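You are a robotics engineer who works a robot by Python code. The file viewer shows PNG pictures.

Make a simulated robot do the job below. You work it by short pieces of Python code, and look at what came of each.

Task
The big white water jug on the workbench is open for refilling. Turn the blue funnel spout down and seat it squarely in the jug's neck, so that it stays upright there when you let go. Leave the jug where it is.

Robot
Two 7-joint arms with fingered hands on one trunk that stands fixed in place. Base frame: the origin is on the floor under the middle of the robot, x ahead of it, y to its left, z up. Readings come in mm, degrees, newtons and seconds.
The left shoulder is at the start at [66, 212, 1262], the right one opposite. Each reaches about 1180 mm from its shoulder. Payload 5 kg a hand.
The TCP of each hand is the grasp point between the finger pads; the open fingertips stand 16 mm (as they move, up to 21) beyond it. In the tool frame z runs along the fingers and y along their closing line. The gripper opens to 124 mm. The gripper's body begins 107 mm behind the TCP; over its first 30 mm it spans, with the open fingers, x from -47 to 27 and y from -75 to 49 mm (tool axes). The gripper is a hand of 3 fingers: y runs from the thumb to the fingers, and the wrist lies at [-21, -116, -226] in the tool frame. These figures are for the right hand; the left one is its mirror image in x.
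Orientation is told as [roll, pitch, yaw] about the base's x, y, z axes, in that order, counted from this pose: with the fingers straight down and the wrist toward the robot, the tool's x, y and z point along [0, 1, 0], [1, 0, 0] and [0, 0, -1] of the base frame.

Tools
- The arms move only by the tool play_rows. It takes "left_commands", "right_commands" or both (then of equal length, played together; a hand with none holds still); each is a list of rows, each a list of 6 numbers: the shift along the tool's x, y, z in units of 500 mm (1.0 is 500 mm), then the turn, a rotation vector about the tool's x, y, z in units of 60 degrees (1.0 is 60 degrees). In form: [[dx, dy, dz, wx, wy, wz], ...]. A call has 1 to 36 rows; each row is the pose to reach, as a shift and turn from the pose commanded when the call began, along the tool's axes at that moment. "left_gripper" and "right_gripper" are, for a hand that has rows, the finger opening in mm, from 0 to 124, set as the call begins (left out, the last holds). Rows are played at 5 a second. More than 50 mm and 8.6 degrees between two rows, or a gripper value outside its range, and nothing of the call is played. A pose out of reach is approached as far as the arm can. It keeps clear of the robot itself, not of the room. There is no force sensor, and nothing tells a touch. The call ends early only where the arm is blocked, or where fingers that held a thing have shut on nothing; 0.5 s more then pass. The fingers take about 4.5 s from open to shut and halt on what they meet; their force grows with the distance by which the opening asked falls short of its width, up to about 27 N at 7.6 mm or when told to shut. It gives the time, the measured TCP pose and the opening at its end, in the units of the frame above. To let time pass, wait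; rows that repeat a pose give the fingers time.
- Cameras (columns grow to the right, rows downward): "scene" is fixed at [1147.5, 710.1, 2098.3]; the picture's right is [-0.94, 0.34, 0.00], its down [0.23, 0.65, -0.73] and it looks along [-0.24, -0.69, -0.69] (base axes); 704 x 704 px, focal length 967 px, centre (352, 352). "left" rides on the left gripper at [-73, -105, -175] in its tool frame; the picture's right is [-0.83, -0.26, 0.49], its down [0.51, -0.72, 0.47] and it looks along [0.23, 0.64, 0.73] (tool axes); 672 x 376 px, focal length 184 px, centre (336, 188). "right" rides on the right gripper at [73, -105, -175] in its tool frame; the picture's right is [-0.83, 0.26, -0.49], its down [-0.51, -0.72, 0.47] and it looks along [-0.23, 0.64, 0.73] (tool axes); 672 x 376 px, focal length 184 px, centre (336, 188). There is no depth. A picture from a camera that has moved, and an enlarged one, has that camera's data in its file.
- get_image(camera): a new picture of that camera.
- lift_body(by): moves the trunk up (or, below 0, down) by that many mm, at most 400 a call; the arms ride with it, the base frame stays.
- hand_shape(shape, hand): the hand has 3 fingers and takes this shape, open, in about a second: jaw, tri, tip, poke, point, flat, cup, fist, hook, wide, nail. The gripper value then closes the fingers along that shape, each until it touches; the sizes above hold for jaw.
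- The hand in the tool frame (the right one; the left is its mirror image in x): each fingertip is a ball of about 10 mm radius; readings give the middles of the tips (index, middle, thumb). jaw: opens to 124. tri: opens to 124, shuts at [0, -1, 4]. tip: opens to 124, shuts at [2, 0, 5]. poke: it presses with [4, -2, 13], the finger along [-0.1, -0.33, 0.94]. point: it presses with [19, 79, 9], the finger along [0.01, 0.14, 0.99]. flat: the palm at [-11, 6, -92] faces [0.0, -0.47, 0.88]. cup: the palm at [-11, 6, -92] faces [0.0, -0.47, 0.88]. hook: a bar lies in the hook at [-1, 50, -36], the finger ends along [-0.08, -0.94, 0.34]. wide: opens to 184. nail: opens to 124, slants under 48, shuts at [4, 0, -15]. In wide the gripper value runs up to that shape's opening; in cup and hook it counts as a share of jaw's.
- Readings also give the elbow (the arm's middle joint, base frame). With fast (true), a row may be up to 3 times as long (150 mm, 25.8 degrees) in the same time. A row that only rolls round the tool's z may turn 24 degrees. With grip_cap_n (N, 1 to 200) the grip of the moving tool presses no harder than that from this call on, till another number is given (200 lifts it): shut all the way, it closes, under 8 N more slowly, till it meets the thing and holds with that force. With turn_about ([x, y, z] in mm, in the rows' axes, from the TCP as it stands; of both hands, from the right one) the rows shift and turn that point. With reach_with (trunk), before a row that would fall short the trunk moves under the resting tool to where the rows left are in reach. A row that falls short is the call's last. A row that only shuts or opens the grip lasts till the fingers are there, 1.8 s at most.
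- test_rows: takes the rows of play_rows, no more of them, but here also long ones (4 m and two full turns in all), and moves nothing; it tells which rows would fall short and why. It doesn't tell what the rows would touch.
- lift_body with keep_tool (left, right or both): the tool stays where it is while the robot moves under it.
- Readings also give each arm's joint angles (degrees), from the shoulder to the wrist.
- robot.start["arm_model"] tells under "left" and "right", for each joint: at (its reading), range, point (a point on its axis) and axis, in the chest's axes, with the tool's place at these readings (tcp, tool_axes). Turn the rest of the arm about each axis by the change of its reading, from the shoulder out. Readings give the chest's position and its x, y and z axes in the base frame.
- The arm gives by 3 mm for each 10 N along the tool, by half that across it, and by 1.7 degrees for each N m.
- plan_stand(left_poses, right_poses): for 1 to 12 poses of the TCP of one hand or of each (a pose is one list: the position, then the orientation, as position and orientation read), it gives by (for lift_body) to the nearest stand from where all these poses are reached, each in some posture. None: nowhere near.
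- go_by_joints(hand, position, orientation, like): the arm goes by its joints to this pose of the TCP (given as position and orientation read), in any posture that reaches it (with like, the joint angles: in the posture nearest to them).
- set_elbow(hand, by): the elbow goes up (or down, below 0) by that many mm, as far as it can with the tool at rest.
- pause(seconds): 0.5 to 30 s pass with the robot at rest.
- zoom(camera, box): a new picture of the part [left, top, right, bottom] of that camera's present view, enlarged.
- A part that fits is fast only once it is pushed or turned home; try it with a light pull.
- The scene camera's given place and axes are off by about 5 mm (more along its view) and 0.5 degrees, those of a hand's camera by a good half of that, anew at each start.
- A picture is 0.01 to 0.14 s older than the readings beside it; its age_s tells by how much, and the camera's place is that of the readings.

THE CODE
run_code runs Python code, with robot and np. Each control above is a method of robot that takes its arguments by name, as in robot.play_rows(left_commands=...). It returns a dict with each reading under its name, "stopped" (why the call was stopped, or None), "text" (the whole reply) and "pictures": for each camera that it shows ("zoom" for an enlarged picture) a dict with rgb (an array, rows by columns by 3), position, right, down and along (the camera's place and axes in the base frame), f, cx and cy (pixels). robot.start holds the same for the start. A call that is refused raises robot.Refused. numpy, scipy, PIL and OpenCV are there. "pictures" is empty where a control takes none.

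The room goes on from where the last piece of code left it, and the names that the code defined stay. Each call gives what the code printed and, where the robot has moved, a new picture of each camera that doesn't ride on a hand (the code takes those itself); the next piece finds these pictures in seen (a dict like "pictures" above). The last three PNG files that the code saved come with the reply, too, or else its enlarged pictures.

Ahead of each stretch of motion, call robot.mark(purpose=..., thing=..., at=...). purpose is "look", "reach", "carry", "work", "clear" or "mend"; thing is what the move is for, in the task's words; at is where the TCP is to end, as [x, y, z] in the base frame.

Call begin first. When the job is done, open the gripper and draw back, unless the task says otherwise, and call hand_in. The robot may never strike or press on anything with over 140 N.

Request:
begin()

```text
The code runs in /workdir/runs/start0.
clock: 0.0
left_position: [814.3, 175.5, 1414.6]
left_orientation: [0.0, -0.1, 0.0]
left_grip_width: 123.4
left_shape: jaw
left_fingertips: [[-8.3, 71.2, 3.9], [16.2, 71.1, 4.8], [0.4, -73.0, 2.3]]
left_joint angles: [125.5, 33.5, -56.6, 83.2, 65.3, -103.8, 40.2]
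left_elbow: [470.5, 450.3, 1356.5]
right_position: [515.8, -310.6, 1444.5]
right_orientation: [0.1, 0.0, 0.0]
right_grip_width: 123.8
right_shape: jaw
right_fingertips: [[8.0, 71.2, 3.8], [-15.7, 71.8, 4.6], [0.0, -72.3, 2.5]]
right_joint angles: [33.1, 125.9, 29.6, 117.5, -63.8, 72.5, -138.5]
right_elbow: [55.9, -588.3, 1560.7]
trunk travel left (down, up): [-455.0, 109.0]
chest position: [47.1, -1.1, 1271.6]
chest axes: [[0.905, -0.0002, -0.4255], [0.0002, 1.0, 0.0], [0.4255, -0.0001, 0.905]]
at 0 s; pictures: scene
```

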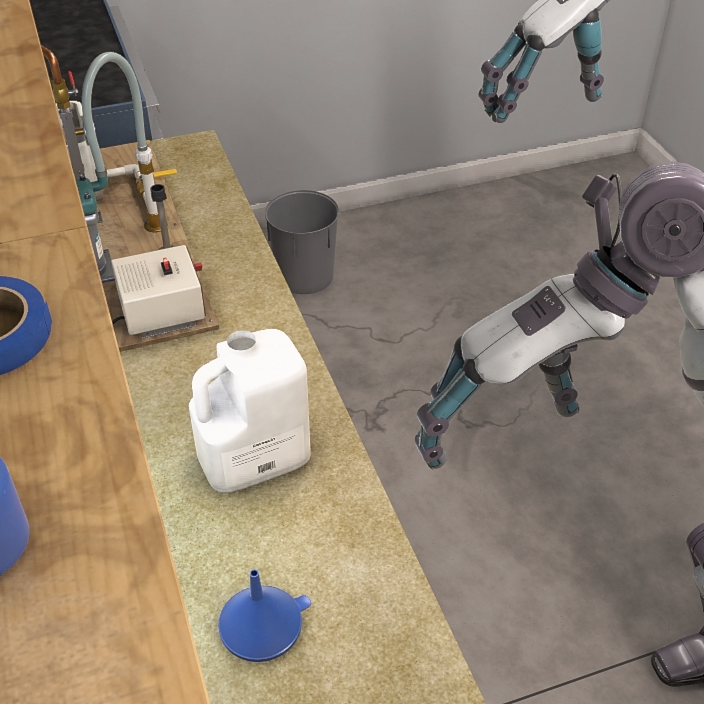

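```python
from PIL import Image
import json
print({k:(v if k not in('pictures',) else '') for k,v in robot.start.items()})
def save(p,name):
    Image.fromarray(p['rgb']).save(name)
def cam(p): return {k:v for k,v in p.items() if k!='rgb'}
L0=robot.get_image(camera='left')['pictures']['left']
R0=robot.get_image(camera='right')['pictures']['right']
S0=robot.get_image(camera='scene')['pictures']['scene']
print(cam(L0),cam(R0),cam(S0))
save(L0,'l0.png');save(R0,'r0.png')
```

```text
{'stopped': None, 'text': 'clock: 0.0\nleft_position: [814.3, 175.5, 1414.6]\nleft_orientation: [0.0, -0.1, 0.0]\nleft_grip_width: 123.4\nleft_shape: jaw\nleft_fingertips: [[-8.3, 71.2, 3.9], [16.2, 71.1, 4.8], [0.4, -73.0, 2.3]]\nleft_joint angles: [125.5, 33.5, -56.6, 83.2, 65.3, -103.8, 40.2]\nleft_elbow: [470.5, 450.3, 1356.5]\nright_position: [515.8, -310.6, 1444.5]\nright_orientation: [0.1, 0.0, 0.0]\nright_grip_width: 123.8\nright_shape: jaw\nright_fingertips: [[8.0, 71.2, 3.8], [-15.7, 71.8, 4.6], [0.0, -72.3, 2.5]]\nright_joint angles: [33.1, 125.9, 29.6, 117.5, -63.8, 72.5, -138.5]\nright_elbow: [55.9, -588.3, 1560.7]\ntrunk travel left (down, up): [-455.0, 109.0]\nchest position: [47.1, -1.1, 1271.6]\nchest axes: [[0.905, -0.0002, -0.4255], [0.0002, 1.0, 0.0], [0.4255, -0.0001, 0.905]]', 'clock': 0.0, 'left_position': [814.3, 175.5, 1414.6], 'left_orientation': [0.0, -0.1, 0.0], 'left_grip_width': 123.4, 'left_shape': 'jaw', 'left_fingertips': [[-8.3, 71.2, 3.9], [16.2, 71.1, 4.8], [0.4, -73.0, 2.3]], 'left_joint angles': [125.5, 33.5, -56.6, 83.2, 65.3, -103.8, 40.2], 'left_elbow': [470.5, 450.3, 1356.5], 'right_position': [515.8, -310.6, 1444.5], 'right_orientation': [0.1, 0.0, 0.0], 'right_grip_width': 123.8, 'right_shape': 'jaw', 'right_fingertips': [[8.0, 71.2, 3.8], [-15.7, 71.8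, 4.6], [0.0, -72.3, 2.5]], 'right_joint angles': [33.1, 125.9, 29.6, 117.5, -63.8, 72.5, -138.5], 'right_elbow': [55.9, -588.3, 1560.7], 'trunk travel left (down, up)': [-455.0, 109.0], 'chest position': [47.1, -1.1, 1271.6], 'chest axes': [[0.905, -0.0002, -0.4255], [0.0002, 1.0, 0.0], [0.4255, -0.0001, 0.905]], 'pictures': '', 'arm_model': {'left': {'at': [125.51, 33.45, -56.65, 83.15, 65.34, -103.78, 40.21], 'range': [[-66.0, 170.0], [-23.0, 147.0], [-147.0, 147.0], [2.0, 144.0], [-164.0, 164.0], [-115.0, 115.0], [-172.0, 172.0]], 'point': [[20.0, 127.9, 0.0], [20.0, 211.7, 0.0], [117.5, 290.8, 69.5], [346.9, 450.4, 257.5], [390.1, 384.5, 380.2], [431.0, 196.5, 610.7], [479.6, 196.5, 585.0]], 'axis': [[0.0, -1.0, 0.0], [-0.5808, 0.0, 0.814], [-0.6792, -0.5512, -0.4846], [0.7319, -0.4587, -0.5039], [-0.1361, 0.6263, -0.7676], [-0.3014, -0.7643, -0.5701], [-0.8842, 0.0002, 0.4672]], 'slides': [False, False, False, False, False, False, False], 'tcp': [631.6, 175.0, 455.8], 'tool_axes': [[-0.0003, 1.0, -0.001], [0.9052, 0.0006, 0.425], [0.425, -0.0008, -0.9052]]}, 'right': {'at': [33.08, 125.95, 29.64, 117.51, -63.78, 72.46, -138.51], 'range': [[-66.0, 170.0], [-23.0, 147.0], [-147.0, 147.0], [2.0, 144.0], [-164.0, 164.0], [-115.0, 115.0], [-172.0, 172.0]], 'point': [[20.0, -128.0, 0.0], [20.0, -211.7, 0.0], [-26.0, -327.9, 70.6], [-115.0, -588.6, 264.4], [-32.0, -520.3, 362.9], [148.2, -330.7, 510.4], [196.8, -330.7, 484.7]], 'axis': [[0.0, -1.0, 0.0], [-0.8379, 0.0, -0.5459], [-0.3204, -0.8096, 0.4918], [-0.7985, 0.5102, 0.3196], [0.6, 0.6315, 0.4911], [-0.309, 0.7492, -0.5858], [0.8844, -0.0001, -0.4667]], 'slides': [False, False, False, False, False, False, False], 'tcp': [348.9, -309.4, 355.5], 'tool_axes': [[0.0002, 1.0, 0.0001], [0.905, -0.0002, 0.4255], [0.4255,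 0.0001, -0.905]]}}}
{'position': array([ 709.9,  101.3, 1591.2]), 'right': array([-0.263 , -0.8301, -0.4917]), 'down': array([-0.7216,  0.5075, -0.4709]), 'along': array([ 0.6404,  0.231 , -0.7325]), 'f': 184.4, 'cx': 336.0, 'cy': 188.0, 'age_s': 0.018} {'position': array([ 408.8, -235.6, 1619.4]), 'right': array([ 0.261 , -0.831 ,  0.4912]), 'down': array([-0.7217, -0.506 , -0.4725]), 'along': array([ 0.6412, -0.2312, -0.7317]), 'f': 184.4, 'cx': 336.0, 'cy': 188.0, 'age_s': 0.025} {'position': array([1147.5,  710.1, 2098.3]), 'right': array([-0.942 ,  0.3357,  0.    ]), 'down': array([ 0.23  ,  0.6453, -0.7285]), 'along': array([-0.2446, -0.6862, -0.6851]), 'f': 967.1, 'cx': 352.0, 'cy': 352.0, 'age_s': 0.059}
at 0 s; pictures: l0.png, r0.png
```

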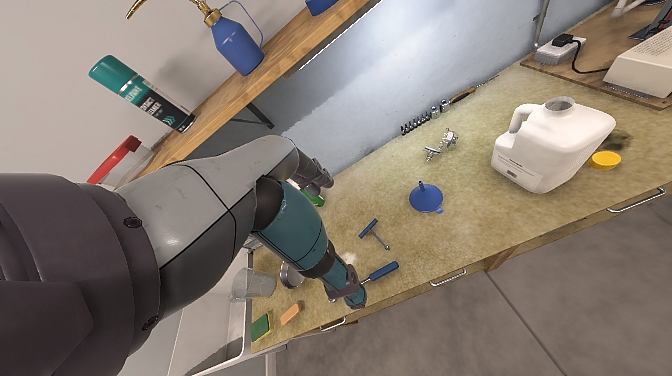

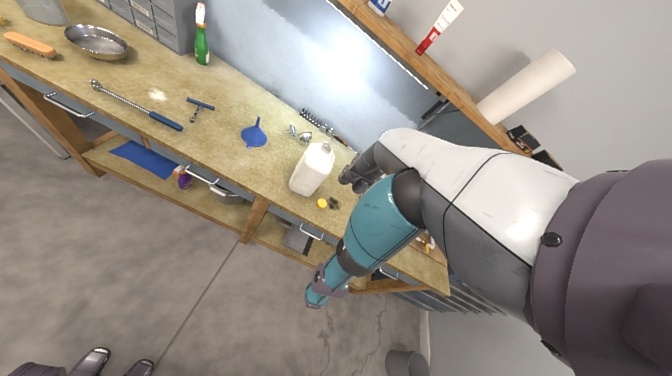

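```python
Z={}
def zoom(c,box,name):
    p=robot.zoom(camera=c,box=box)['pictures']['zoom']; Z[name]=p; save(p,name+'.png'); print(name,p['rgb'].shape,cam(p)); return p
zoom('scene',[195,550,325,680],'sf')
zoom('left',[395,168,455,228],'lf')
zoom('right',[224,103,284,163],'rf')
```

```text
sf (704, 704, 3) {'position': array([1147.5,  710.1, 2098.3]), 'right': array([-0.942 ,  0.3357,  0.    ]), 'down': array([ 0.23  ,  0.6453, -0.7285]), 'along': array([-0.2446, -0.6862, -0.6851]), 'f': 5237.3, 'cx': 850.2, 'cy': -1072.2, 'age_s': 0.059}
lf (376, 672, 3) {'position': array([ 709.9,  101.3, 1591.2]), 'right': array([-0.263 , -0.8301, -0.4917]), 'down': array([-0.7216,  0.5075, -0.4709]), 'along': array([ 0.6404,  0.231 , -0.7325]), 'f': 1155.8, 'cx': -221.7, 'cy': 125.3, 'age_s': 0.018}
rf (376, 672, 3) {'position': array([ 408.8, -235.6, 1619.4]), 'right': array([ 0.261 , -0.831 ,  0.4912]), 'down': array([-0.7217, -0.506 , -0.4725]), 'along': array([ 0.6412, -0.2312, -0.7317]), 'f': 1155.8, 'cx': 849.9, 'cy': 532.7, 'age_s': 0.025}
at 0 s; pictures: sf.png, lf.png, rf.png
```

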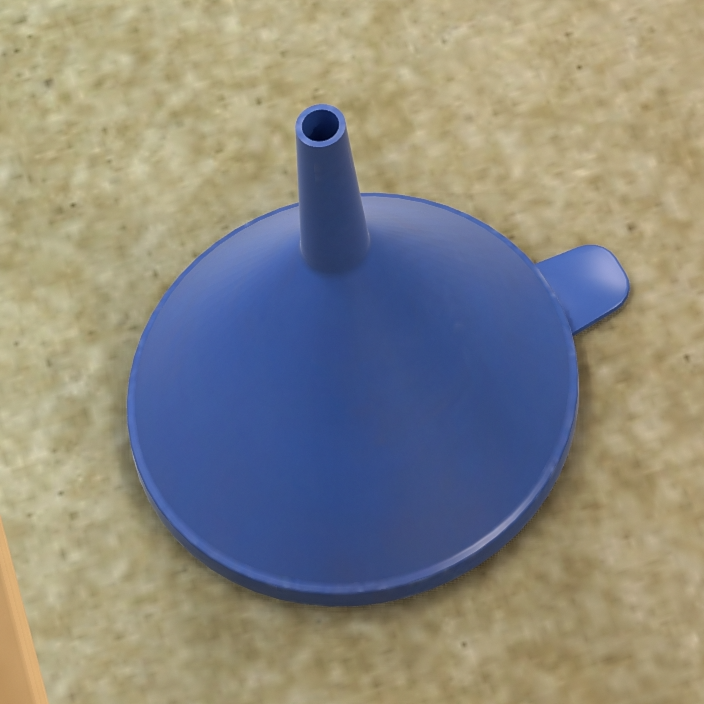

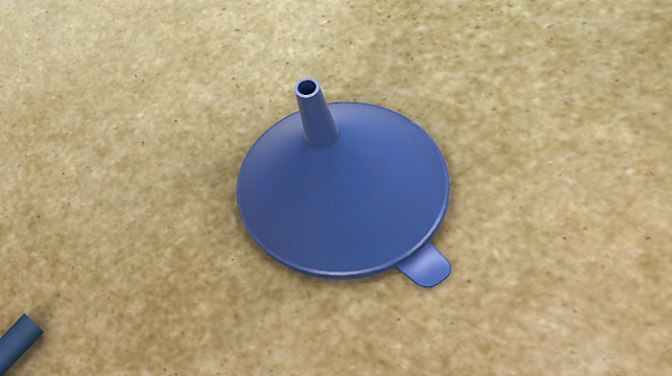

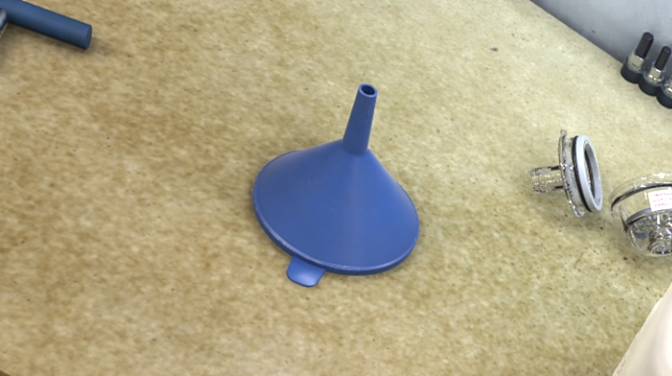

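```python
zoom('scene',[160,315,345,500],'sj')
zoom('left',[480,70,630,220],'lj')
zoom('right',[280,135,350,205],'rj')
```

```text
sj (704, 704, 3) {'position': array([1147.5,  710.1, 2098.3]), 'right': array([-0.942 ,  0.3357,  0.    ]), 'down': array([ 0.23  ,  0.6453, -0.7285]), 'along': array([-0.2446, -0.6862, -0.6851]), 'f': 3680.3, 'cx': 730.6, 'cy': 140.8, 'age_s': 0.059}
lj (376, 672, 3) {'position': array([ 709.9,  101.3, 1591.2]), 'right': array([-0.263 , -0.8301, -0.4917]), 'down': array([-0.7216,  0.5075, -0.4709]), 'along': array([ 0.6404,  0.231 , -0.7325]), 'f': 462.3, 'cx': -170.2, 'cy': 295.8, 'age_s': 0.018}
rj (376, 672, 3) {'position': array([ 408.8, -235.6, 1619.4]), 'right': array([ 0.261 , -0.831 ,  0.4912]), 'down': array([-0.7217, -0.506 , -0.4725]), 'along': array([ 0.6412, -0.2312, -0.7317]), 'f': 990.7, 'cx': 448.8, 'cy': 284.7, 'age_s': 0.025}
at 0 s; pictures: sj.png, lj.png, rj.png
```

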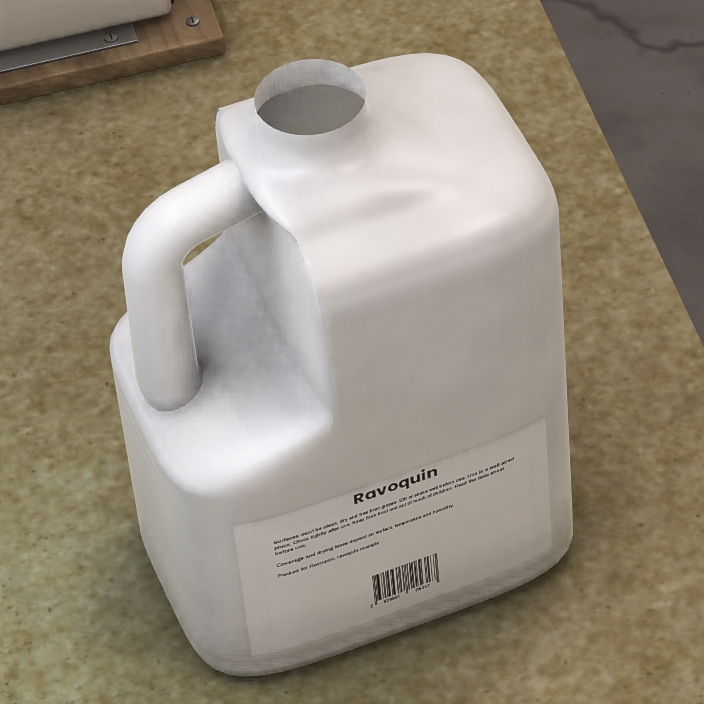

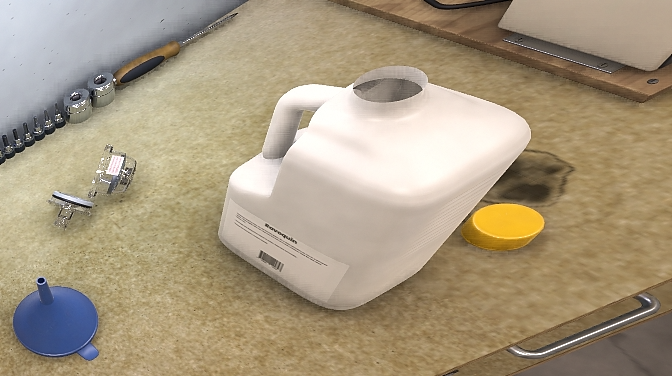

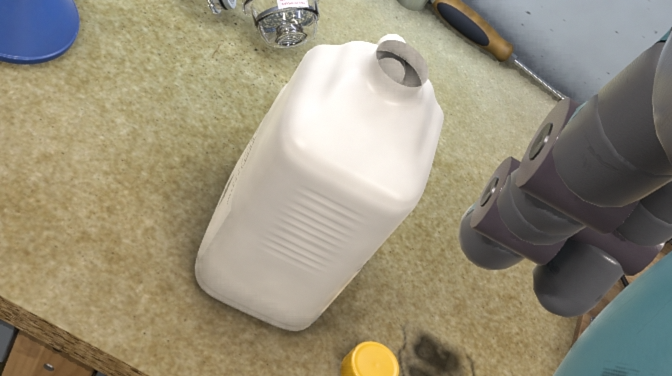

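```python
np.set_printoptions(precision=2,suppress=True,linewidth=150)
def ray(p,u,v):
    d=np.array(p['along'])+np.array(p['right'])*(u-p['cx'])/p['f']+np.array(p['down'])*(v-p['cy'])/p['f']
    return np.array(p['position'],float),d/np.linalg.norm(d)
def proj(p,X):
    d=np.array(X,float)-p['position']; z=d@p['along']
    return np.stack([p['cx']+p['f']*(d@p['right'])/z,p['cy']+p['f']*(d@p['down'])/z],-1)
def tri(obs):
    A=np.zeros((3,3));b=np.zeros(3);rs=[]
    for p,u,v in obs:
        if isinstance(p,str):p=Z[p]
        o,d=ray(p,u,v);M=np.eye(3)-np.outer(d,d);A+=M;b+=M@o;rs.append((o,M))
    X=np.linalg.solve(A,b)
    return X,np.array([np.linalg.norm(M@(X-o)) for o,M in rs])
def onz(p,u,v,z):
    if isinstance(p,str):p=Z[p]
    o,d=ray(p,u,v);return o+d*(z-o[2])/d[2]
print('tip',tri([('sf',320.5,125),('lf',307,88),('rf',367.5,90)]))
print('tip',tri([('lf',307,88),('rf',367.5,90)]))
print('tab',tri([('sf',621,265),('lf',442,279),('rf',301,284)]))
print('neck',tri([('sj',310,97),('lj',390,84),('rj',402,63.5)]))
print('neck',tri([('lj',390,84),('rj',402,63.5)]))
print('cap',tri([('lj',508,220),('rj',375,362)]))
zoom('scene',[220,320,264,364],'sn')
zoom('left',[540,88,580,120],'ln')
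zoom('right',[315,137,340,157],'rn')
```

```text
tip (array([1027.33,    2.16, 1041.86]), array([2.03, 2.86, 1.18]))
tip (array([1030.75,    3.38, 1036.84]), array([1.21, 1.21]))
tab (array([953.36, -12.83, 921.15]), array([1.79, 3.53, 2.39]))
neck (array([ 957.64, -288.78, 1168.98]), array([5.  , 6.07, 1.74]))
neck (array([ 964.01, -290.38, 1160.85]), array([1.86, 1.86]))
cap (array([ 889.79, -412.7 ,  932.01]), array([1.7, 1.7]))
sn (704, 704, 3) {'position': array([1147.5,  710.1, 2098.3]), 'right': array([-0.94,  0.34,  0.  ]), 'down': array([ 0.23,  0.65, -0.73]), 'along': array([-0.24, -0.69, -0.69]), 'f': 15473.8, 'cx': 2112.0, 'cy': 512.0, 'age_s': 0.059}
ln (376, 672, 3) {'position': array([ 709.9,  101.3, 1591.2]), 'right': array([-0.26, -0.83, -0.49]), 'down': array([-0.72,  0.51, -0.47]), 'along': array([ 0.64,  0.23, -0.73]), 'f': 2167.1, 'cx': -2296.0, 'cy': 1175.0, 'age_s': 0.018}
rn (376, 672, 3) {'position': array([ 408.8, -235.6, 1619.4]), 'right': array([ 0.26, -0.83,  0.49]), 'down': array([-0.72, -0.51, -0.47]), 'along': array([ 0.64, -0.23, -0.73]), 'f': 2951.0, 'cx': 472.0, 'cy': 844.0, 'age_s': 0.025}
at 0 s; pictures: sn.png, ln.png, rn.png
```

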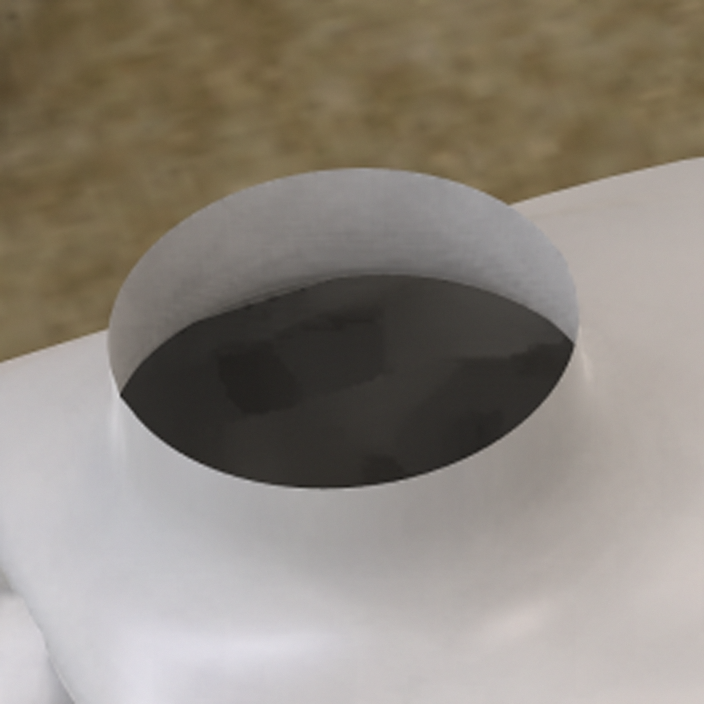

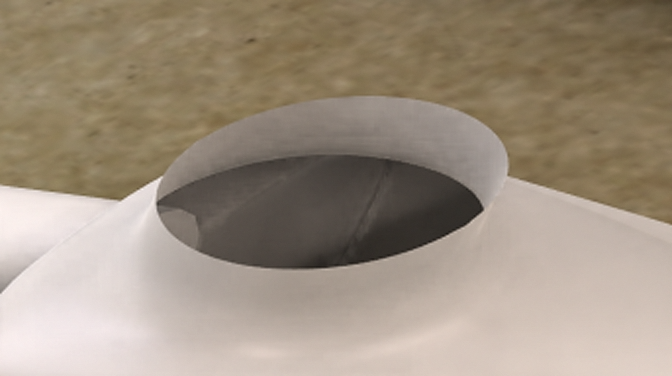

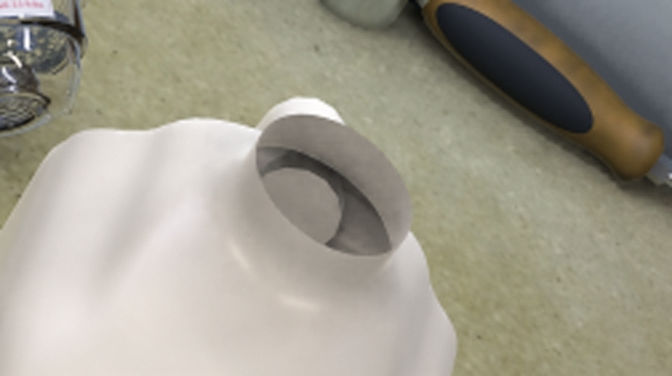

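```python
from scipy.optimize import least_squares
from scipy.spatial.transform import Rotation as Rot
import cv2
def circfit(P):
    P=np.array(P)[:,:2];A=np.c_[2*P,np.ones(len(P))];s=np.linalg.lstsq(A,(P**2).sum(1),rcond=None)[0]
    r=np.sqrt(s[2]+s[0]**2+s[1]**2);return s[:2],r,np.linalg.norm(P-s[:2],axis=1)-r
neckpts={'sn':[(108,345),(121,396),(200,463),(325,488),(450,464),(540,403),(574,342),(578,305),(510,205),(360,167),(250,187),(160,247)],
'ln':[(156,205),(200,250),(305,268),(400,254),(483,210),(508,165),(470,114),(375,95),(280,108),(200,142)],
'rn':[(256,155),(275,205),(328,245),(365,255),(392,249),(411,213),(395,165),(345,123),(300,114),(268,127)]}
for z in (1160,1165,1170):
  for k,v in neckpts.items():
    c,r,e=circfit([onz(k,*q,z) for q in v]);print(z,k,c,r,np.abs(e).max())
rim=[(128,410),(160,497),(230,565),(330,591),(440,570),(520,517),(565,450),(578,380),(537,264),(450,207),(370,193),(298,203),(200,258),(150,325)]
for z in(918,925):
  c,r,e=circfit([onz('sf',*q,z) for q in rim]);print(z,c,r,e)
zoom('left',[150,0,400,200],'lsh')
zoom('right',[320,0,580,190],'rsh')
zoom('scene',[400,140,704,480],'shand')
```

```text
1160 sn [ 953.67 -305.79] 21.063636746545367 0.643394517964893
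1160 ln [ 963.09 -289.13] 20.63658477359713 0.28958920954962153
1160 rn [ 968.82 -291.85] 21.117824108869076 0.4848402340846434
1165 sn [ 954.7  -300.38] 20.951393131777174 0.6399660062007513
1165 ln [ 960.15 -284.61] 20.39729227854801 0.28623126416639266
1165 rn [ 962.73 -291.24] 20.88798274940204 0.4795633486530164
1170 sn [ 955.74 -294.97] 20.839149517013283 0.6365374944375866
1170 ln [ 957.22 -280.08] 20.157999783486748 0.28287331880140343
1170 rn [ 956.63 -290.63] 20.658141389899175 0.4742864632031427
918 [1025.78   -5.46] 56.79652320573509 [ 0.63 -0.7   0.14  0.11 -0.07  0.15  0.13 -0.32  0.17 -0.15  0.01  0.13 -0.05 -0.19]
925 [1026.5    -1.21] 56.45968031629756 [ 0.63 -0.69  0.14  0.11 -0.07  0.15  0.13 -0.31  0.17 -0.15  0.01  0.13 -0.05 -0.19]
lsh (376, 672, 3) {'position': array([ 709.9,  101.3, 1591.2]), 'right': array([-0.26, -0.83, -0.49]), 'down': array([-0.72,  0.51, -0.47]), 'along': array([ 0.64,  0.23, -0.73]), 'f': 346.7, 'cx': 450.7, 'cy': 353.4, 'age_s': 0.018}
rsh (376, 672, 3) {'position': array([ 408.8, -235.6, 1619.4]), 'right': array([ 0.26, -0.83,  0.49]), 'down': array([-0.72, -0.51, -0.47]), 'along': array([ 0.64, -0.23, -0.73]), 'f': 365.0, 'cx': 110.4, 'cy': 372.0, 'age_s': 0.025}
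shand (704, 704, 3) {'position': array([1147.5,  710.1, 2098.3]), 'right': array([-0.94,  0.34,  0.  ]), 'down': array([ 0.23,  0.65, -0.73]), 'along': array([-0.24, -0.69, -0.69]), 'f': 2002.5, 'cx': -24.8, 'cy': 439.0, 'age_s': 0.059}
at 0 s; pictures: lsh.png, rsh.png, shand.png
```

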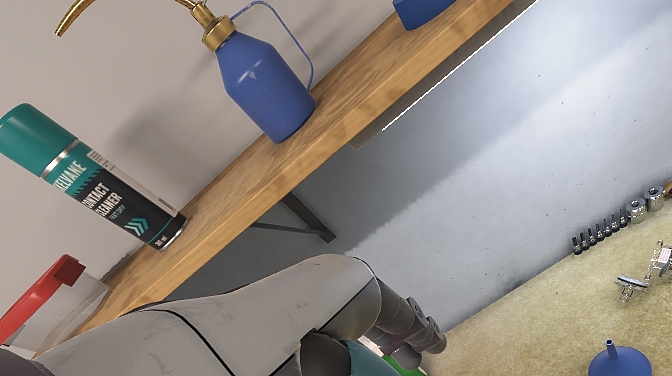

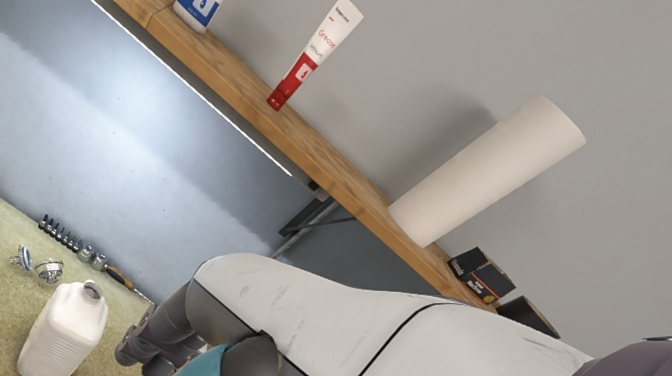

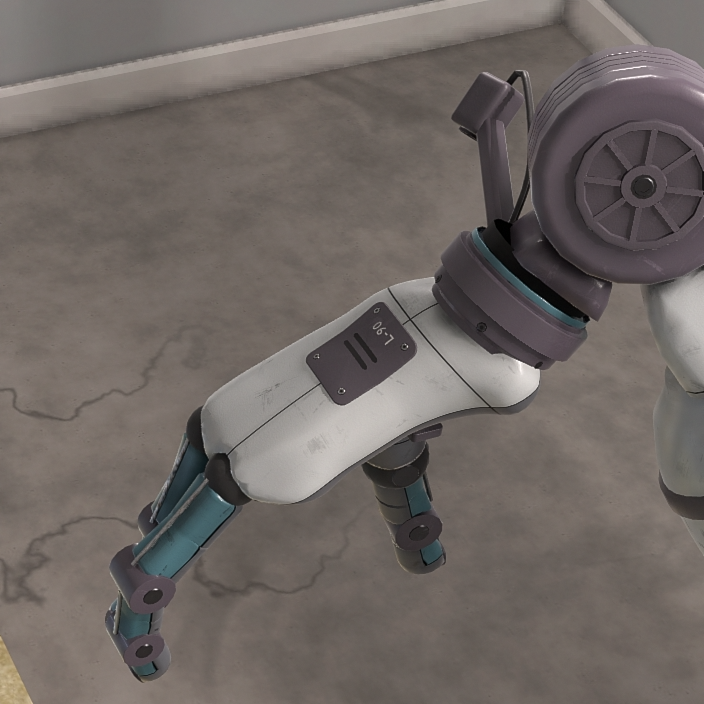

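```python
from PIL import ImageDraw
# shelf edge / bench edge as lines along y
def xzline(p,u,v):
    if isinstance(p,str):p=Z[p]
    o,d=ray(p,u,v);return o[[0,2]],d[[0,2]]
def xz(a,b):
    (o1,d1),(o2,d2)=xzline(*a),xzline(*b);t=np.linalg.solve(np.c_[d1,-d2],o2-o1);return o1+t[0]*d1
print('shelf top edge',xz((S0,120,350),('lsh',300,155)),xz((S0,120,350),('rsh',290,145)))
print('bench edge',xz((S0,400,520),(L0,540,225)),xz((S0,400,520),(R0,200,167)))
print([onz(S0,u,v,915) for u,v in [(215,131),(300,313),(484,703)]])
# funnel model overlay
def fmodel(c,H=120,R=56.5,hb=6,hc=72,r1=8.5,r2=5.8):
    th=np.linspace(0,2*np.pi,73);out=[]
    for r,h in[(R,0),(R,hb),(r1,hc),(r2,H)]:
        out.append(np.c_[c[0]+r*np.cos(th),c[1]+r*np.sin(th),np.full(73,c[2]+h)])
    return out
# per-camera heights along the vertical through the tip
for k,tip,pts in [('sf',(320.5,125),[(335,243),(353,392)]),('rf',(367.5,90),[(355,146),(336,207)]),('lf',(307,88),[(322,133),(343,187)])]:
    T=onz(k,*tip,1039)
    for q in pts:
        zs=np.arange(890,1040,.25);e=np.linalg.norm(proj(Z[k],np.c_[np.full(len(zs),T[0]),np.full(len(zs),T[1]),zs])-q,axis=1);print(k,T,zs[e.argmin()],e.min())
ims=[]
for k,tip in [('sf',(320.5,125)),('rf',(367.5,90)),('lf',(307,88))]:
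    T=onz(k,*tip,1039);im=Image.fromarray(Z[k]['rgb']);d=ImageDraw.Draw(im)
    for C in fmodel(T-[0,0,120]): d.line([tuple(x) for x in proj(Z[k],C)],fill='red')
    im.save('o'+k+'.png')
```

```text
shelf top edge [1130.82 1501.33] [1130.87 1503.16]
bench edge [801.13 980.05] [776.2  899.56]
[array([  773.97, -1300.5 ,   915.  ]), array([ 780.77, -607.73,  915.  ]), array([786.47, 203.91, 915.  ])]
sf [1027.16   -2.18 1039.  ] 988.75 0.12878636093962478
sf [1027.16   -2.18 1039.  ] 921.0 0.10437025491019256
rf [1029.87    2.05 1039.  ] 987.25 1.2541193004502675
rf [1029.87    2.05 1039.  ] 923.75 2.574790836245268
lf [1028.36    4.55 1039.  ] 989.75 0.7645020491777619
lf [1028.36    4.55 1039.  ] 921.0 4.468953326190503
at 0 s; pictures: osf.png, orf.png, olf.png
```

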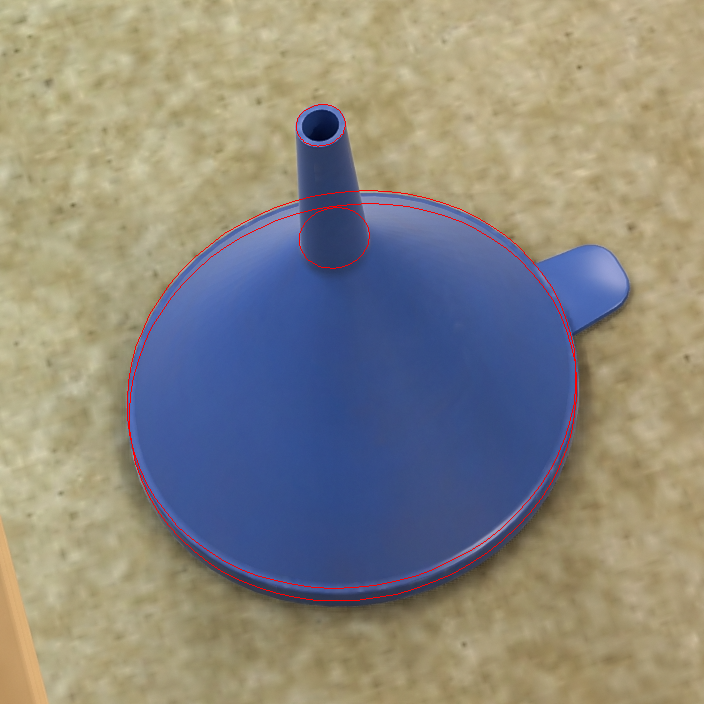

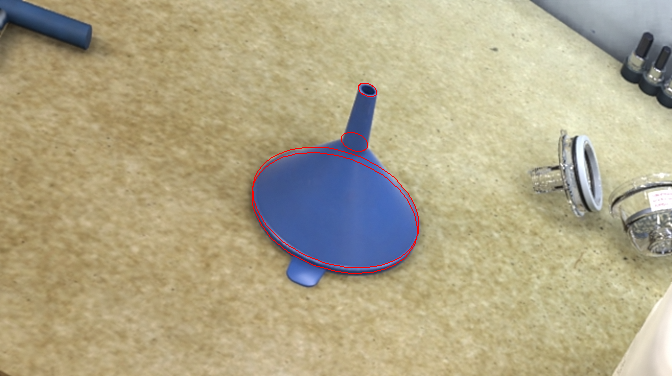

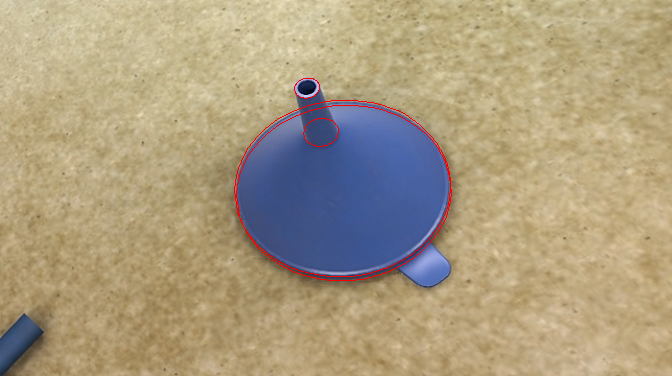

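```python
from scipy.spatial.transform import Slerp
B=np.array([[0,1,0],[1,0,0],[0,0,-1.]]).T
def RO(o): return Rot.from_euler('xyz',o,degrees=True).as_matrix()@B
def OR(R): return Rot.from_matrix(R@B.T).as_euler('xyz',degrees=True)
last=robot.start
cmd={h:(np.array(last[h+'_position'],float),RO(last[h+'_orientation'])) for h in('left','right')}
def meas(h): return np.array(last[h+'_position'],float),RO(last[h+'_orientation'])
def rows(h,poses):
    p0,R0_=cmd[h]
    return [list(map(float,np.r_[R0_.T@(np.array(p)-p0)/500,Rot.from_matrix(R0_.T@R).as_rotvec(degrees=True)/60])) for p,R in poses]
def ease(n):
    t=np.arange(1,n+1)/n;return 0.5-0.5*np.cos(np.pi*t)
def bez(P,s):
    P=[np.array(p,float) for p in P]
    while len(P)>1:P=[a*(1-s)+b*s for a,b in zip(P,P[1:])]
    return P[0]
def path(h,pts,R1,n,r0=0,r1=1,start=None):
    p0,R0_=start or cmd[h]
    if R1 is None:R1=R0_
    sl=Slerp([0,1],Rot.from_matrix([R0_,R1]))
    t=np.arange(1,n+1)/n; rr=0.5-0.5*np.cos(np.pi*np.clip((t-r0)/(r1-r0),0,1))
    return [(bez([p0]+list(pts),s),sl(r).as_matrix()) for s,r in zip(ease(n),rr)]
def steps(h,poses):
    q=[cmd[h]]+poses
    return max(np.linalg.norm(a[0]-b[0]) for a,b in zip(q,q[1:])),max(np.degrees(Rot.from_matrix(a[1].T@b[1]).magnitude()) for a,b in zip(q,q[1:]))
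def play(left=None,right=None,**kw):
    global last
    if left:kw['left_commands']=rows('left',left)
    if right:kw['right_commands']=rows('right',right)
    last=robot.play_rows(**kw)
    for h,q in(('left',left),('right',right)):
        if q: cmd[h]=q[-1] if not last['stopped'] else meas(h)
    print(last['text']);return last
def test(left=None,right=None):
    kw={}
    if left:kw['left_commands']=rows('left',left)
    if right:kw['right_commands']=rows('right',right)
    print(robot.test_rows(**kw)['text'])
Rp=RO([0,0,-35])
test(left=[([1026,0,1090],Rp),([1026,0,1008],Rp),([1020,0,1080],Rp),([900,40,1290],RO([-90,0,0])),([880,160,1290],RO([-90,0,0]))])
test(right=[([900,-130,1290],RO([90,0,0])),([900,-50,1290],RO([90,0,0])),([960,-290,1330],RO([0,0,0])),([960,-290,1219],RO([0,0,0]))])
```

```text
every row is in reach
left fingertips at the last pose, as now bent (base frame): [[950.0, 156.0, 1299.0], [950.0, 155.0, 1274.0], [807.0, 157.0, 1290.0]]
every row is in reach
right fingertips at the last pose, as now bent (base frame): [[1031.0, -280.0, 1215.0], [1032.0, -305.0, 1214.0], [888.0, -289.0, 1217.0]]
at 0 s; pictures: scene
```

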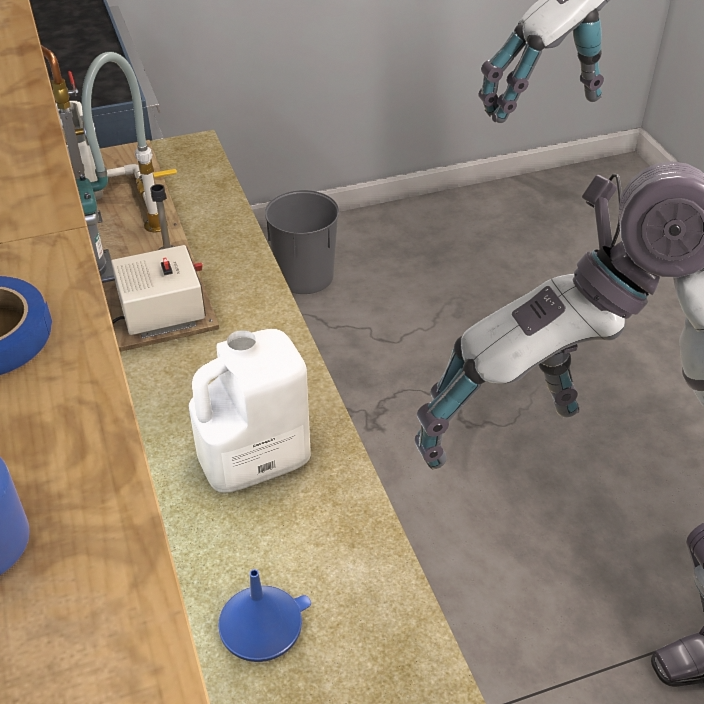

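```python
robot.mark(purpose='reach',thing='blue funnel',at=[1025,1,1008])
q=path('left',[[1000,20,1260],[1025.4,0.6,1075]],Rp,16)
print(steps('left',q))
play(left=q,left_gripper=60)
L1=robot.get_image(camera='left')['pictures']['left'];save(L1,'l1.png')
c=proj(L1,[1029,3,1010]);print(c)
zoom('left',[int(c[0]-100),int(c[1]-56),int(c[0]+100),int(c[1]+56)],'lf1')
zoom('scene',[160,470,370,680],'sf1')
```

```text
(np.float64(44.15305354087903), np.float64(3.414094134230864))
clock: 3.6
left_position: [1023.6, 1.8, 1074.4]
left_orientation: [-0.1, 0.1, -34.7]
left_grip_width: 60.8
left_shape: jaw
left_fingertips: [[-8.4, 39.3, 5.2], [14.1, 39.4, 5.4], [-0.7, -41.1, 3.5]]
left_joint angles: [107.6, 9.1, -59.3, 41.9, 67.2, -66.6, -7.6]
left_elbow: [542.3, 256.0, 1216.2]
right_position: [515.8, -310.5, 1444.6]
right_orientation: [0.1, 0.0, 0.0]
right_grip_width: 123.8
right_shape: jaw
right_fingertips: [[8.0, 71.2, 3.8], [-15.7, 71.8, 4.6], [0.0, -72.3, 2.5]]
right_joint angles: [33.2, 126.0, 29.7, 117.5, -63.7, 72.5, -138.5]
right_elbow: [55.9, -588.3, 1560.7]
left joints allow a turn about the tool's z of: [20.0, -90.0]
trunk travel left (down, up): [-455.0, 109.0]
chest position: [49.2, 0.7, 1270.1]
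chest axes: [[0.9046, 0.0, -0.4264], [0.0, 1.0, 0.0], [0.4264, 0.0, 0.9046]]
[353.68 240.76]
lf1 (376, 672, 3) {'position': array([ 896.9,   -0.2, 1249.9]), 'right': array([-0.69, -0.53, -0.49]), 'down': array([-0.3 ,  0.83, -0.47]), 'along': array([ 0.66, -0.17, -0.73]), 'f': 619.2, 'cx': 278.9, 'cy': 13.4, 'age_s': 0.046}
sf1 (704, 704, 3) {'position': array([1147.5,  710.1, 2098.3]), 'right': array([-0.94,  0.34,  0.  ]), 'down': array([ 0.23,  0.65, -0.73]), 'along': array([-0.24, -0.69, -0.69]), 'f': 3242.1, 'cx': 643.7, 'cy': -395.6, 'age_s': 0.12}
at 4 s; pictures: scene, l1.png, lf1.png, sf1.png
```

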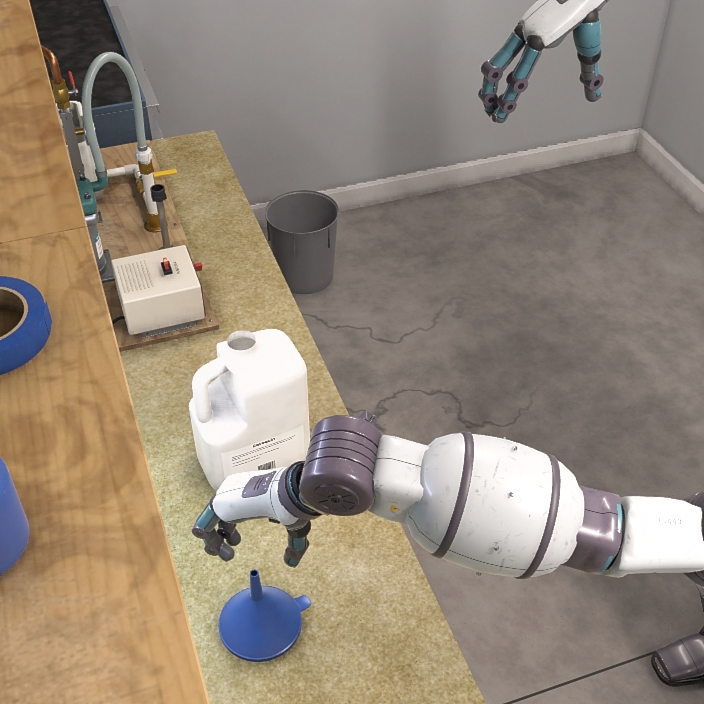

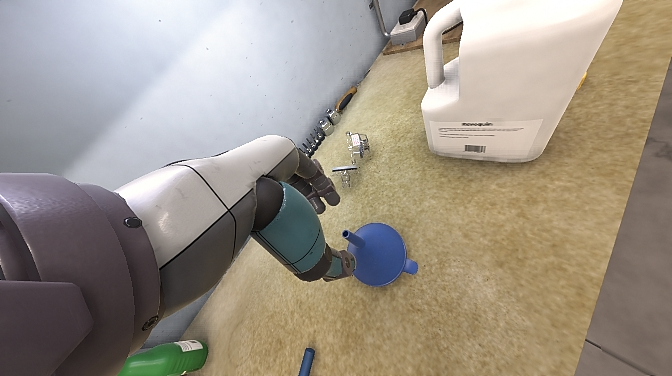

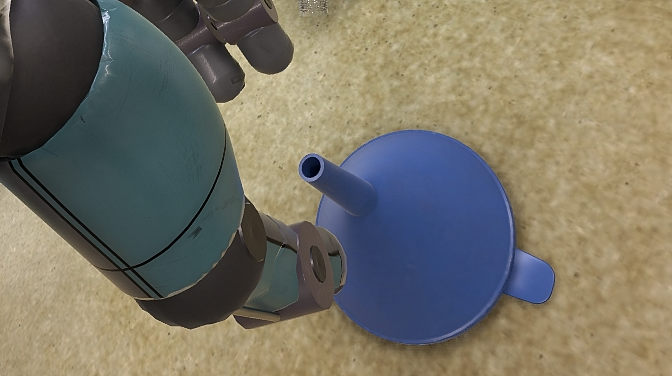

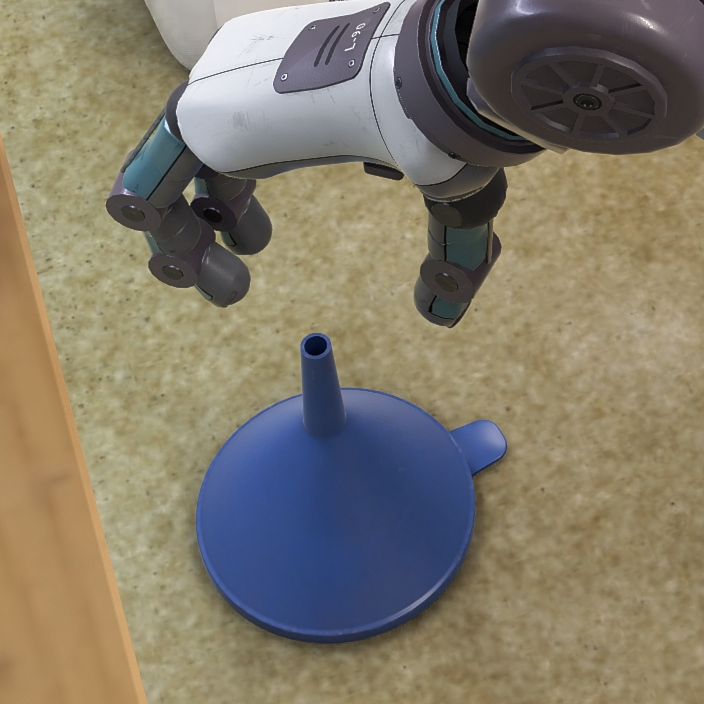

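```python
r=robot.get_image(camera='left');print(r['text'])
print(tri([('lf',307,88),('rf',367.5,90),('lf1',311,167.5),('sf',320.5,125)]))
for z in(1035,1040,1045):print(onz('lf1',311,167.5,z))
rim1=[(410,129.5),(470,147),(505,193),(516,240),(500,300),(465,333),(420,346),(370,334),(338,303),(317,215),(342,163),(375,138)]
for z in(915,920,925):
  print(z,circfit([onz('lf1',*q,z) for q in rim1]))
def corr(p,x):
    Rc=np.c_[p['right'],p['down'],p['along']];q=dict(p)
    Rn=Rc@Rot.from_rotvec(x[3:],degrees=True).as_matrix()
    q['position']=p['position']+Rc@x[:3];q['right'],q['down'],q['along']=Rn.T;return q
OBS={'tip':[('lf',307,88),('rf',367.5,90),('lf1',311,167.5),('sf',320.5,125)],
'neck':[(k,*proj(Z[k],np.r_[circfit([onz(k,*q,1165) for q in v])[0],1165])) for k,v in neckpts.items()],
'rimc':[('lf1',*proj(Z['lf1'],np.r_[circfit([onz('lf1',*q,921) for q in rim1])[0],921])),('sf',*proj(Z['sf'],np.r_[circfit([onz('sf',*q,921) for q in rim])[0],919]))],
'tab':[('sf',621,265),('lf',442,279),('rf',301,284),('lf1',552,286)]}
def BA(OBS):
    names=list(OBS);X0=np.concatenate([tri(OBS[n])[0] for n in names])
    sig=np.r_[4,4,7,.4,.4,.4, 2.2,2.2,3.5,.22,.22,.22, 2.2,2.2,3.5,.22,.22,.22]
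    def f(x):
        res=list(x[:18]/sig)
        for i,n in enumerate(names):
            X=x[18+3*i:21+3*i]
            for k,u,v in OBS[n]:
                j='slr'.index(k[0]);p=corr(Z[k],x[6*j:6*j+6])
                res+=list((proj(p,X)-[u,v])/p['f']*((X-p['position'])@p['along'])/0.7)
        return res
    s=least_squares(f,np.r_[np.zeros(18),X0]);sd=np.sqrt(np.diag(np.linalg.inv(s.jac.T@s.jac)))
    print(s.x[:18].reshape(3,6),s.cost)
    for i,n in enumerate(names):print(n,s.x[18+3*i:21+3*i],sd[18+3*i:21+3*i])
    return s.x[:18].reshape(3,6)
CE=BA(OBS)
```

```text
taken
(array([1027.22,    1.79, 1041.58]), array([3.16, 0.74, 0.97, 1.89]))
[1030.76    0.97 1035.  ]
[1027.65    0.95 1040.  ]
[1024.53    0.92 1045.  ]
915 (array([1033.57,    1.12]), np.float64(55.941209119093756), array([ 0.06,  0.01, -0.9 , -0.07,  0.67,  0.28,  0.1 ,  0.11, -0.93,  0.16,  0.24,  0.25]))
920 (array([1031.53,    1.1 ]), np.float64(55.106016388146365), array([ 0.06,  0.01, -0.88, -0.07,  0.66,  0.27,  0.1 ,  0.11, -0.91,  0.15,  0.23,  0.25]))
925 (array([1029.49,    1.08]), np.float64(54.27082365718163), array([ 0.06,  0.01, -0.87, -0.07,  0.65,  0.27,  0.1 ,  0.11, -0.9 ,  0.15,  0.23,  0.24]))
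[[ 0.07  1.84 -1.86 -0.4  -0.34 -0.02]
 [-0.75 -0.67 -2.5   0.06  0.   -0.06]
 [ 0.01  1.13  2.08 -0.23  0.01  0.04]] 3.7407091723942747
tip [1036.35    1.34 1027.91] [2.57 1.65 3.87]
neck [ 965.62 -294.33 1158.03] [2.64 2.09 3.62]
rimc [1036.53    1.    908.31] [2.62 1.79 4.69]
tab [961.69 -13.78 904.17] [2.25 1.64 4.59]
at 4 s; pictures: none, as the robot has not moved
```

```python
def tipsW(h):
    p,R=meas(h);return np.array([p+R@np.array(t) for t in last[h+'_fingertips']])
def drawtips(d,p,h,col):
    for X in tipsW(h):
        c=proj(p,X);r=10*p['f']/((X-p['position'])@p['along']);d.ellipse([c[0]-r,c[1]-r,c[0]+r,c[1]+r],outline=col)
p=zoom('scene',[185,480,325,620],'st1')
im=Image.fromarray(p['rgb']);d=ImageDraw.Draw(im);drawtips(d,p,'left','red');drawtips(d,corr(p,CE[0]),'left','lime');im.save('a.png')
p=zoom('scene',[470,10,610,150],'st2')
im=Image.fromarray(p['rgb']);d=ImageDraw.Draw(im);drawtips(d,p,'right','red');drawtips(d,corr(p,CE[0]),'right','lime');im.save('b.png')
zoom('left',[420,100,560,180],'lj1')
Image.open('a.png').save('a2.png');Image.open('b.png').save('b2.png')
```

```text
st1 (704, 704, 3) {'position': array([1147.5,  710.1, 2098.3]), 'right': array([-0.94,  0.34,  0.  ]), 'down': array([ 0.23,  0.65, -0.73]), 'along': array([-0.24, -0.69, -0.69]), 'f': 4863.2, 'cx': 839.8, 'cy': -643.7, 'age_s': 0.12}
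st2 (704, 704, 3) {'position': array([1147.5,  710.1, 2098.3]), 'right': array([-0.94,  0.34,  0.  ]), 'down': array([ 0.23,  0.65, -0.73]), 'along': array([-0.24, -0.69, -0.69]), 'f': 4863.2, 'cx': -593.4, 'cy': 1719.8, 'age_s': 0.12}
lj1 (376, 672, 3) {'position': array([ 896.9,   -0.2, 1249.9]), 'right': array([-0.69, -0.53, -0.49]), 'down': array([-0.3 ,  0.83, -0.47]), 'along': array([ 0.66, -0.17, -0.73]), 'f': 866.9, 'cx': -387.8, 'cy': 413.6, 'age_s': 0.046}
at 4 s; pictures: lj1.png, a2.png, b2.png
```

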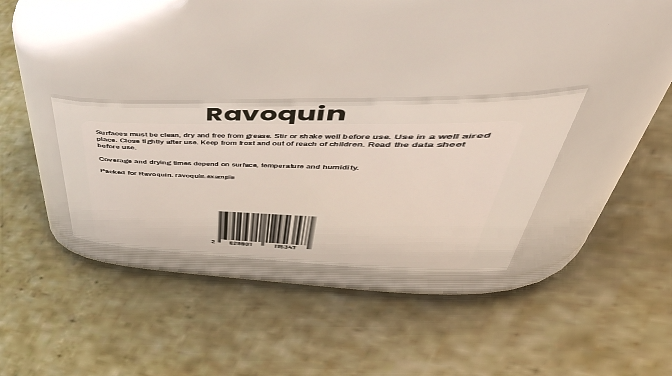

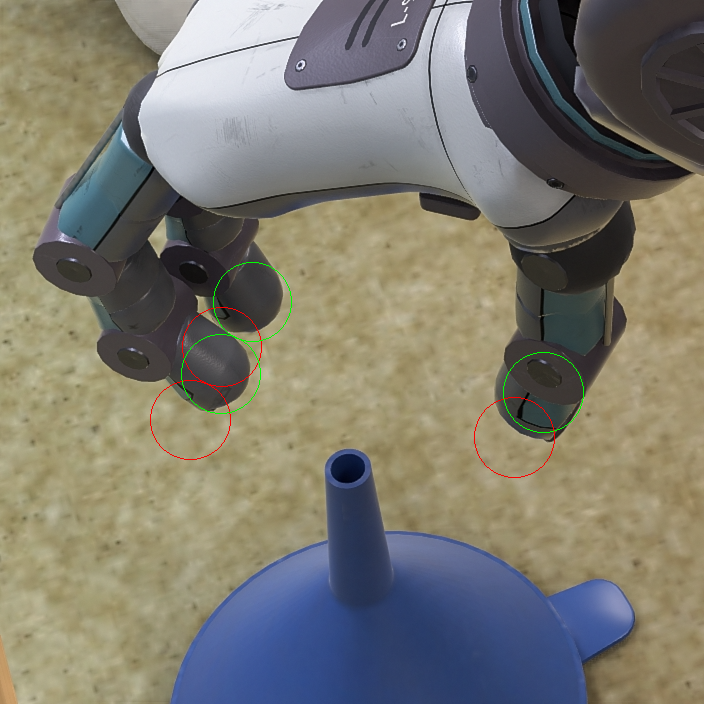

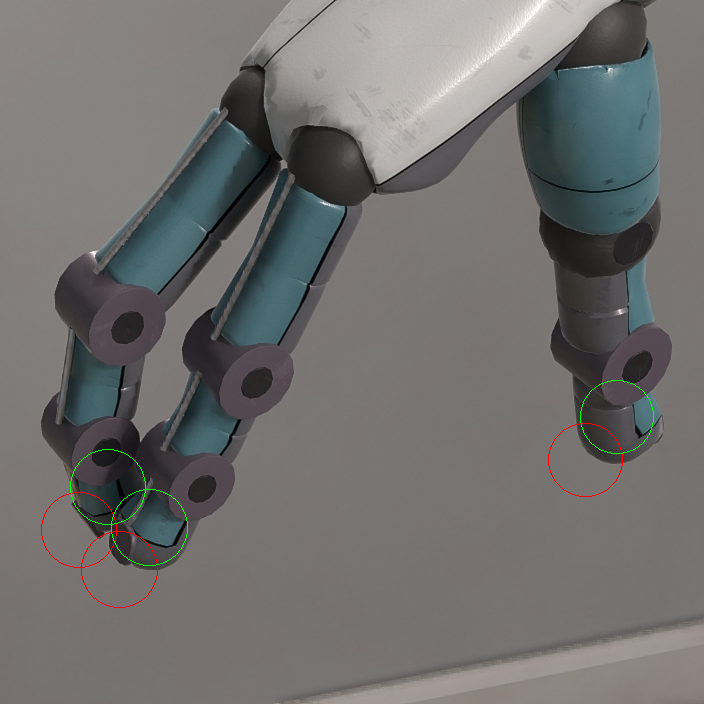

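```python
TL=tipsW('left');TR=tipsW('right')
KN=[('st1',TL[0],(245,296)),('st1',TL[1],(212,372)),('st1',TL[2],(535,400)),('st2',TR[2],(613,425)),('st2',TR[0],(148,533))]
OBS['bc1']=[('sj',372,575),('lj1',218,211)]
OBS['bc2']=[('sj',437,553),('lj1',317,216)]
OBS['lab']=[('sj',547,415),('lj1',588,89)]
OBS['lab2']=[('sj',231,526),('lj1',51,97)]
def BA(OBS):
    names=list(OBS);X0=np.concatenate([tri(OBS[n])[0] for n in names])
    sig=np.r_[4,4,7,.4,.4,.4, 2.2,2.2,3.5,.22,.22,.22, 2.2,2.2,3.5,.22,.22,.22]
    def e(x,k,X,uv,s):
        j='slr'.index(k[0]);p=corr(Z[k],x[6*j:6*j+6])
        return list((proj(p,X)-uv)/p['f']*((X-p['position'])@p['along'])/s)
    def f(x):
        res=list(x[:18]/sig)
        for i,n in enumerate(names):
            X=x[18+3*i:21+3*i]
            for k,u,v in OBS[n]: res+=e(x,k,X,[u,v],0.7)
        for k,X,uv in KN: res+=e(x,k,X,uv,1.5)
        return res
    s=least_squares(f,np.r_[np.zeros(18),X0]);sd=np.sqrt(np.diag(np.linalg.inv(s.jac.T@s.jac)))
    print(s.x[:18].reshape(3,6),s.cost)
    for i,n in enumerate(names):print(n,s.x[18+3*i:21+3*i],sd[18+3*i:21+3*i])
    return s.x[:18].reshape(3,6),{n:s.x[18+3*i:21+3*i] for i,n in enumerate(names)}
CE,PT=BA(OBS)
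```

```text
[[ 0.2  -0.48 -3.81 -0.49 -0.3  -0.16]
 [ 0.03 -1.59 -6.07 -0.14 -0.19 -0.06]
 [ 0.36  1.5   0.14 -0.26 -0.04  0.02]] 9.37160183275153
tip [1035.26    2.08 1028.01] [0.95 1.34 2.  ]
neck [ 964.71 -294.28 1158.26] [0.95 1.56 1.82]
rimc [1035.22    2.18  908.38] [1.04 1.4  2.52]
tab [960.15 -12.98 903.97] [0.96 1.32 2.28]
bc1 [ 972.14 -232.56  950.23] [1.   2.93 3.65]
bc2 [ 943.96 -236.81  948.49] [0.97 3.34 4.14]
lab [ 893.36 -242.43 1006.38] [1.12 4.94 5.4 ]
lab2 [1025.38 -232.57 1001.55] [1.04 2.48 2.83]
at 4 s; pictures: none, as the robot has not moved
```

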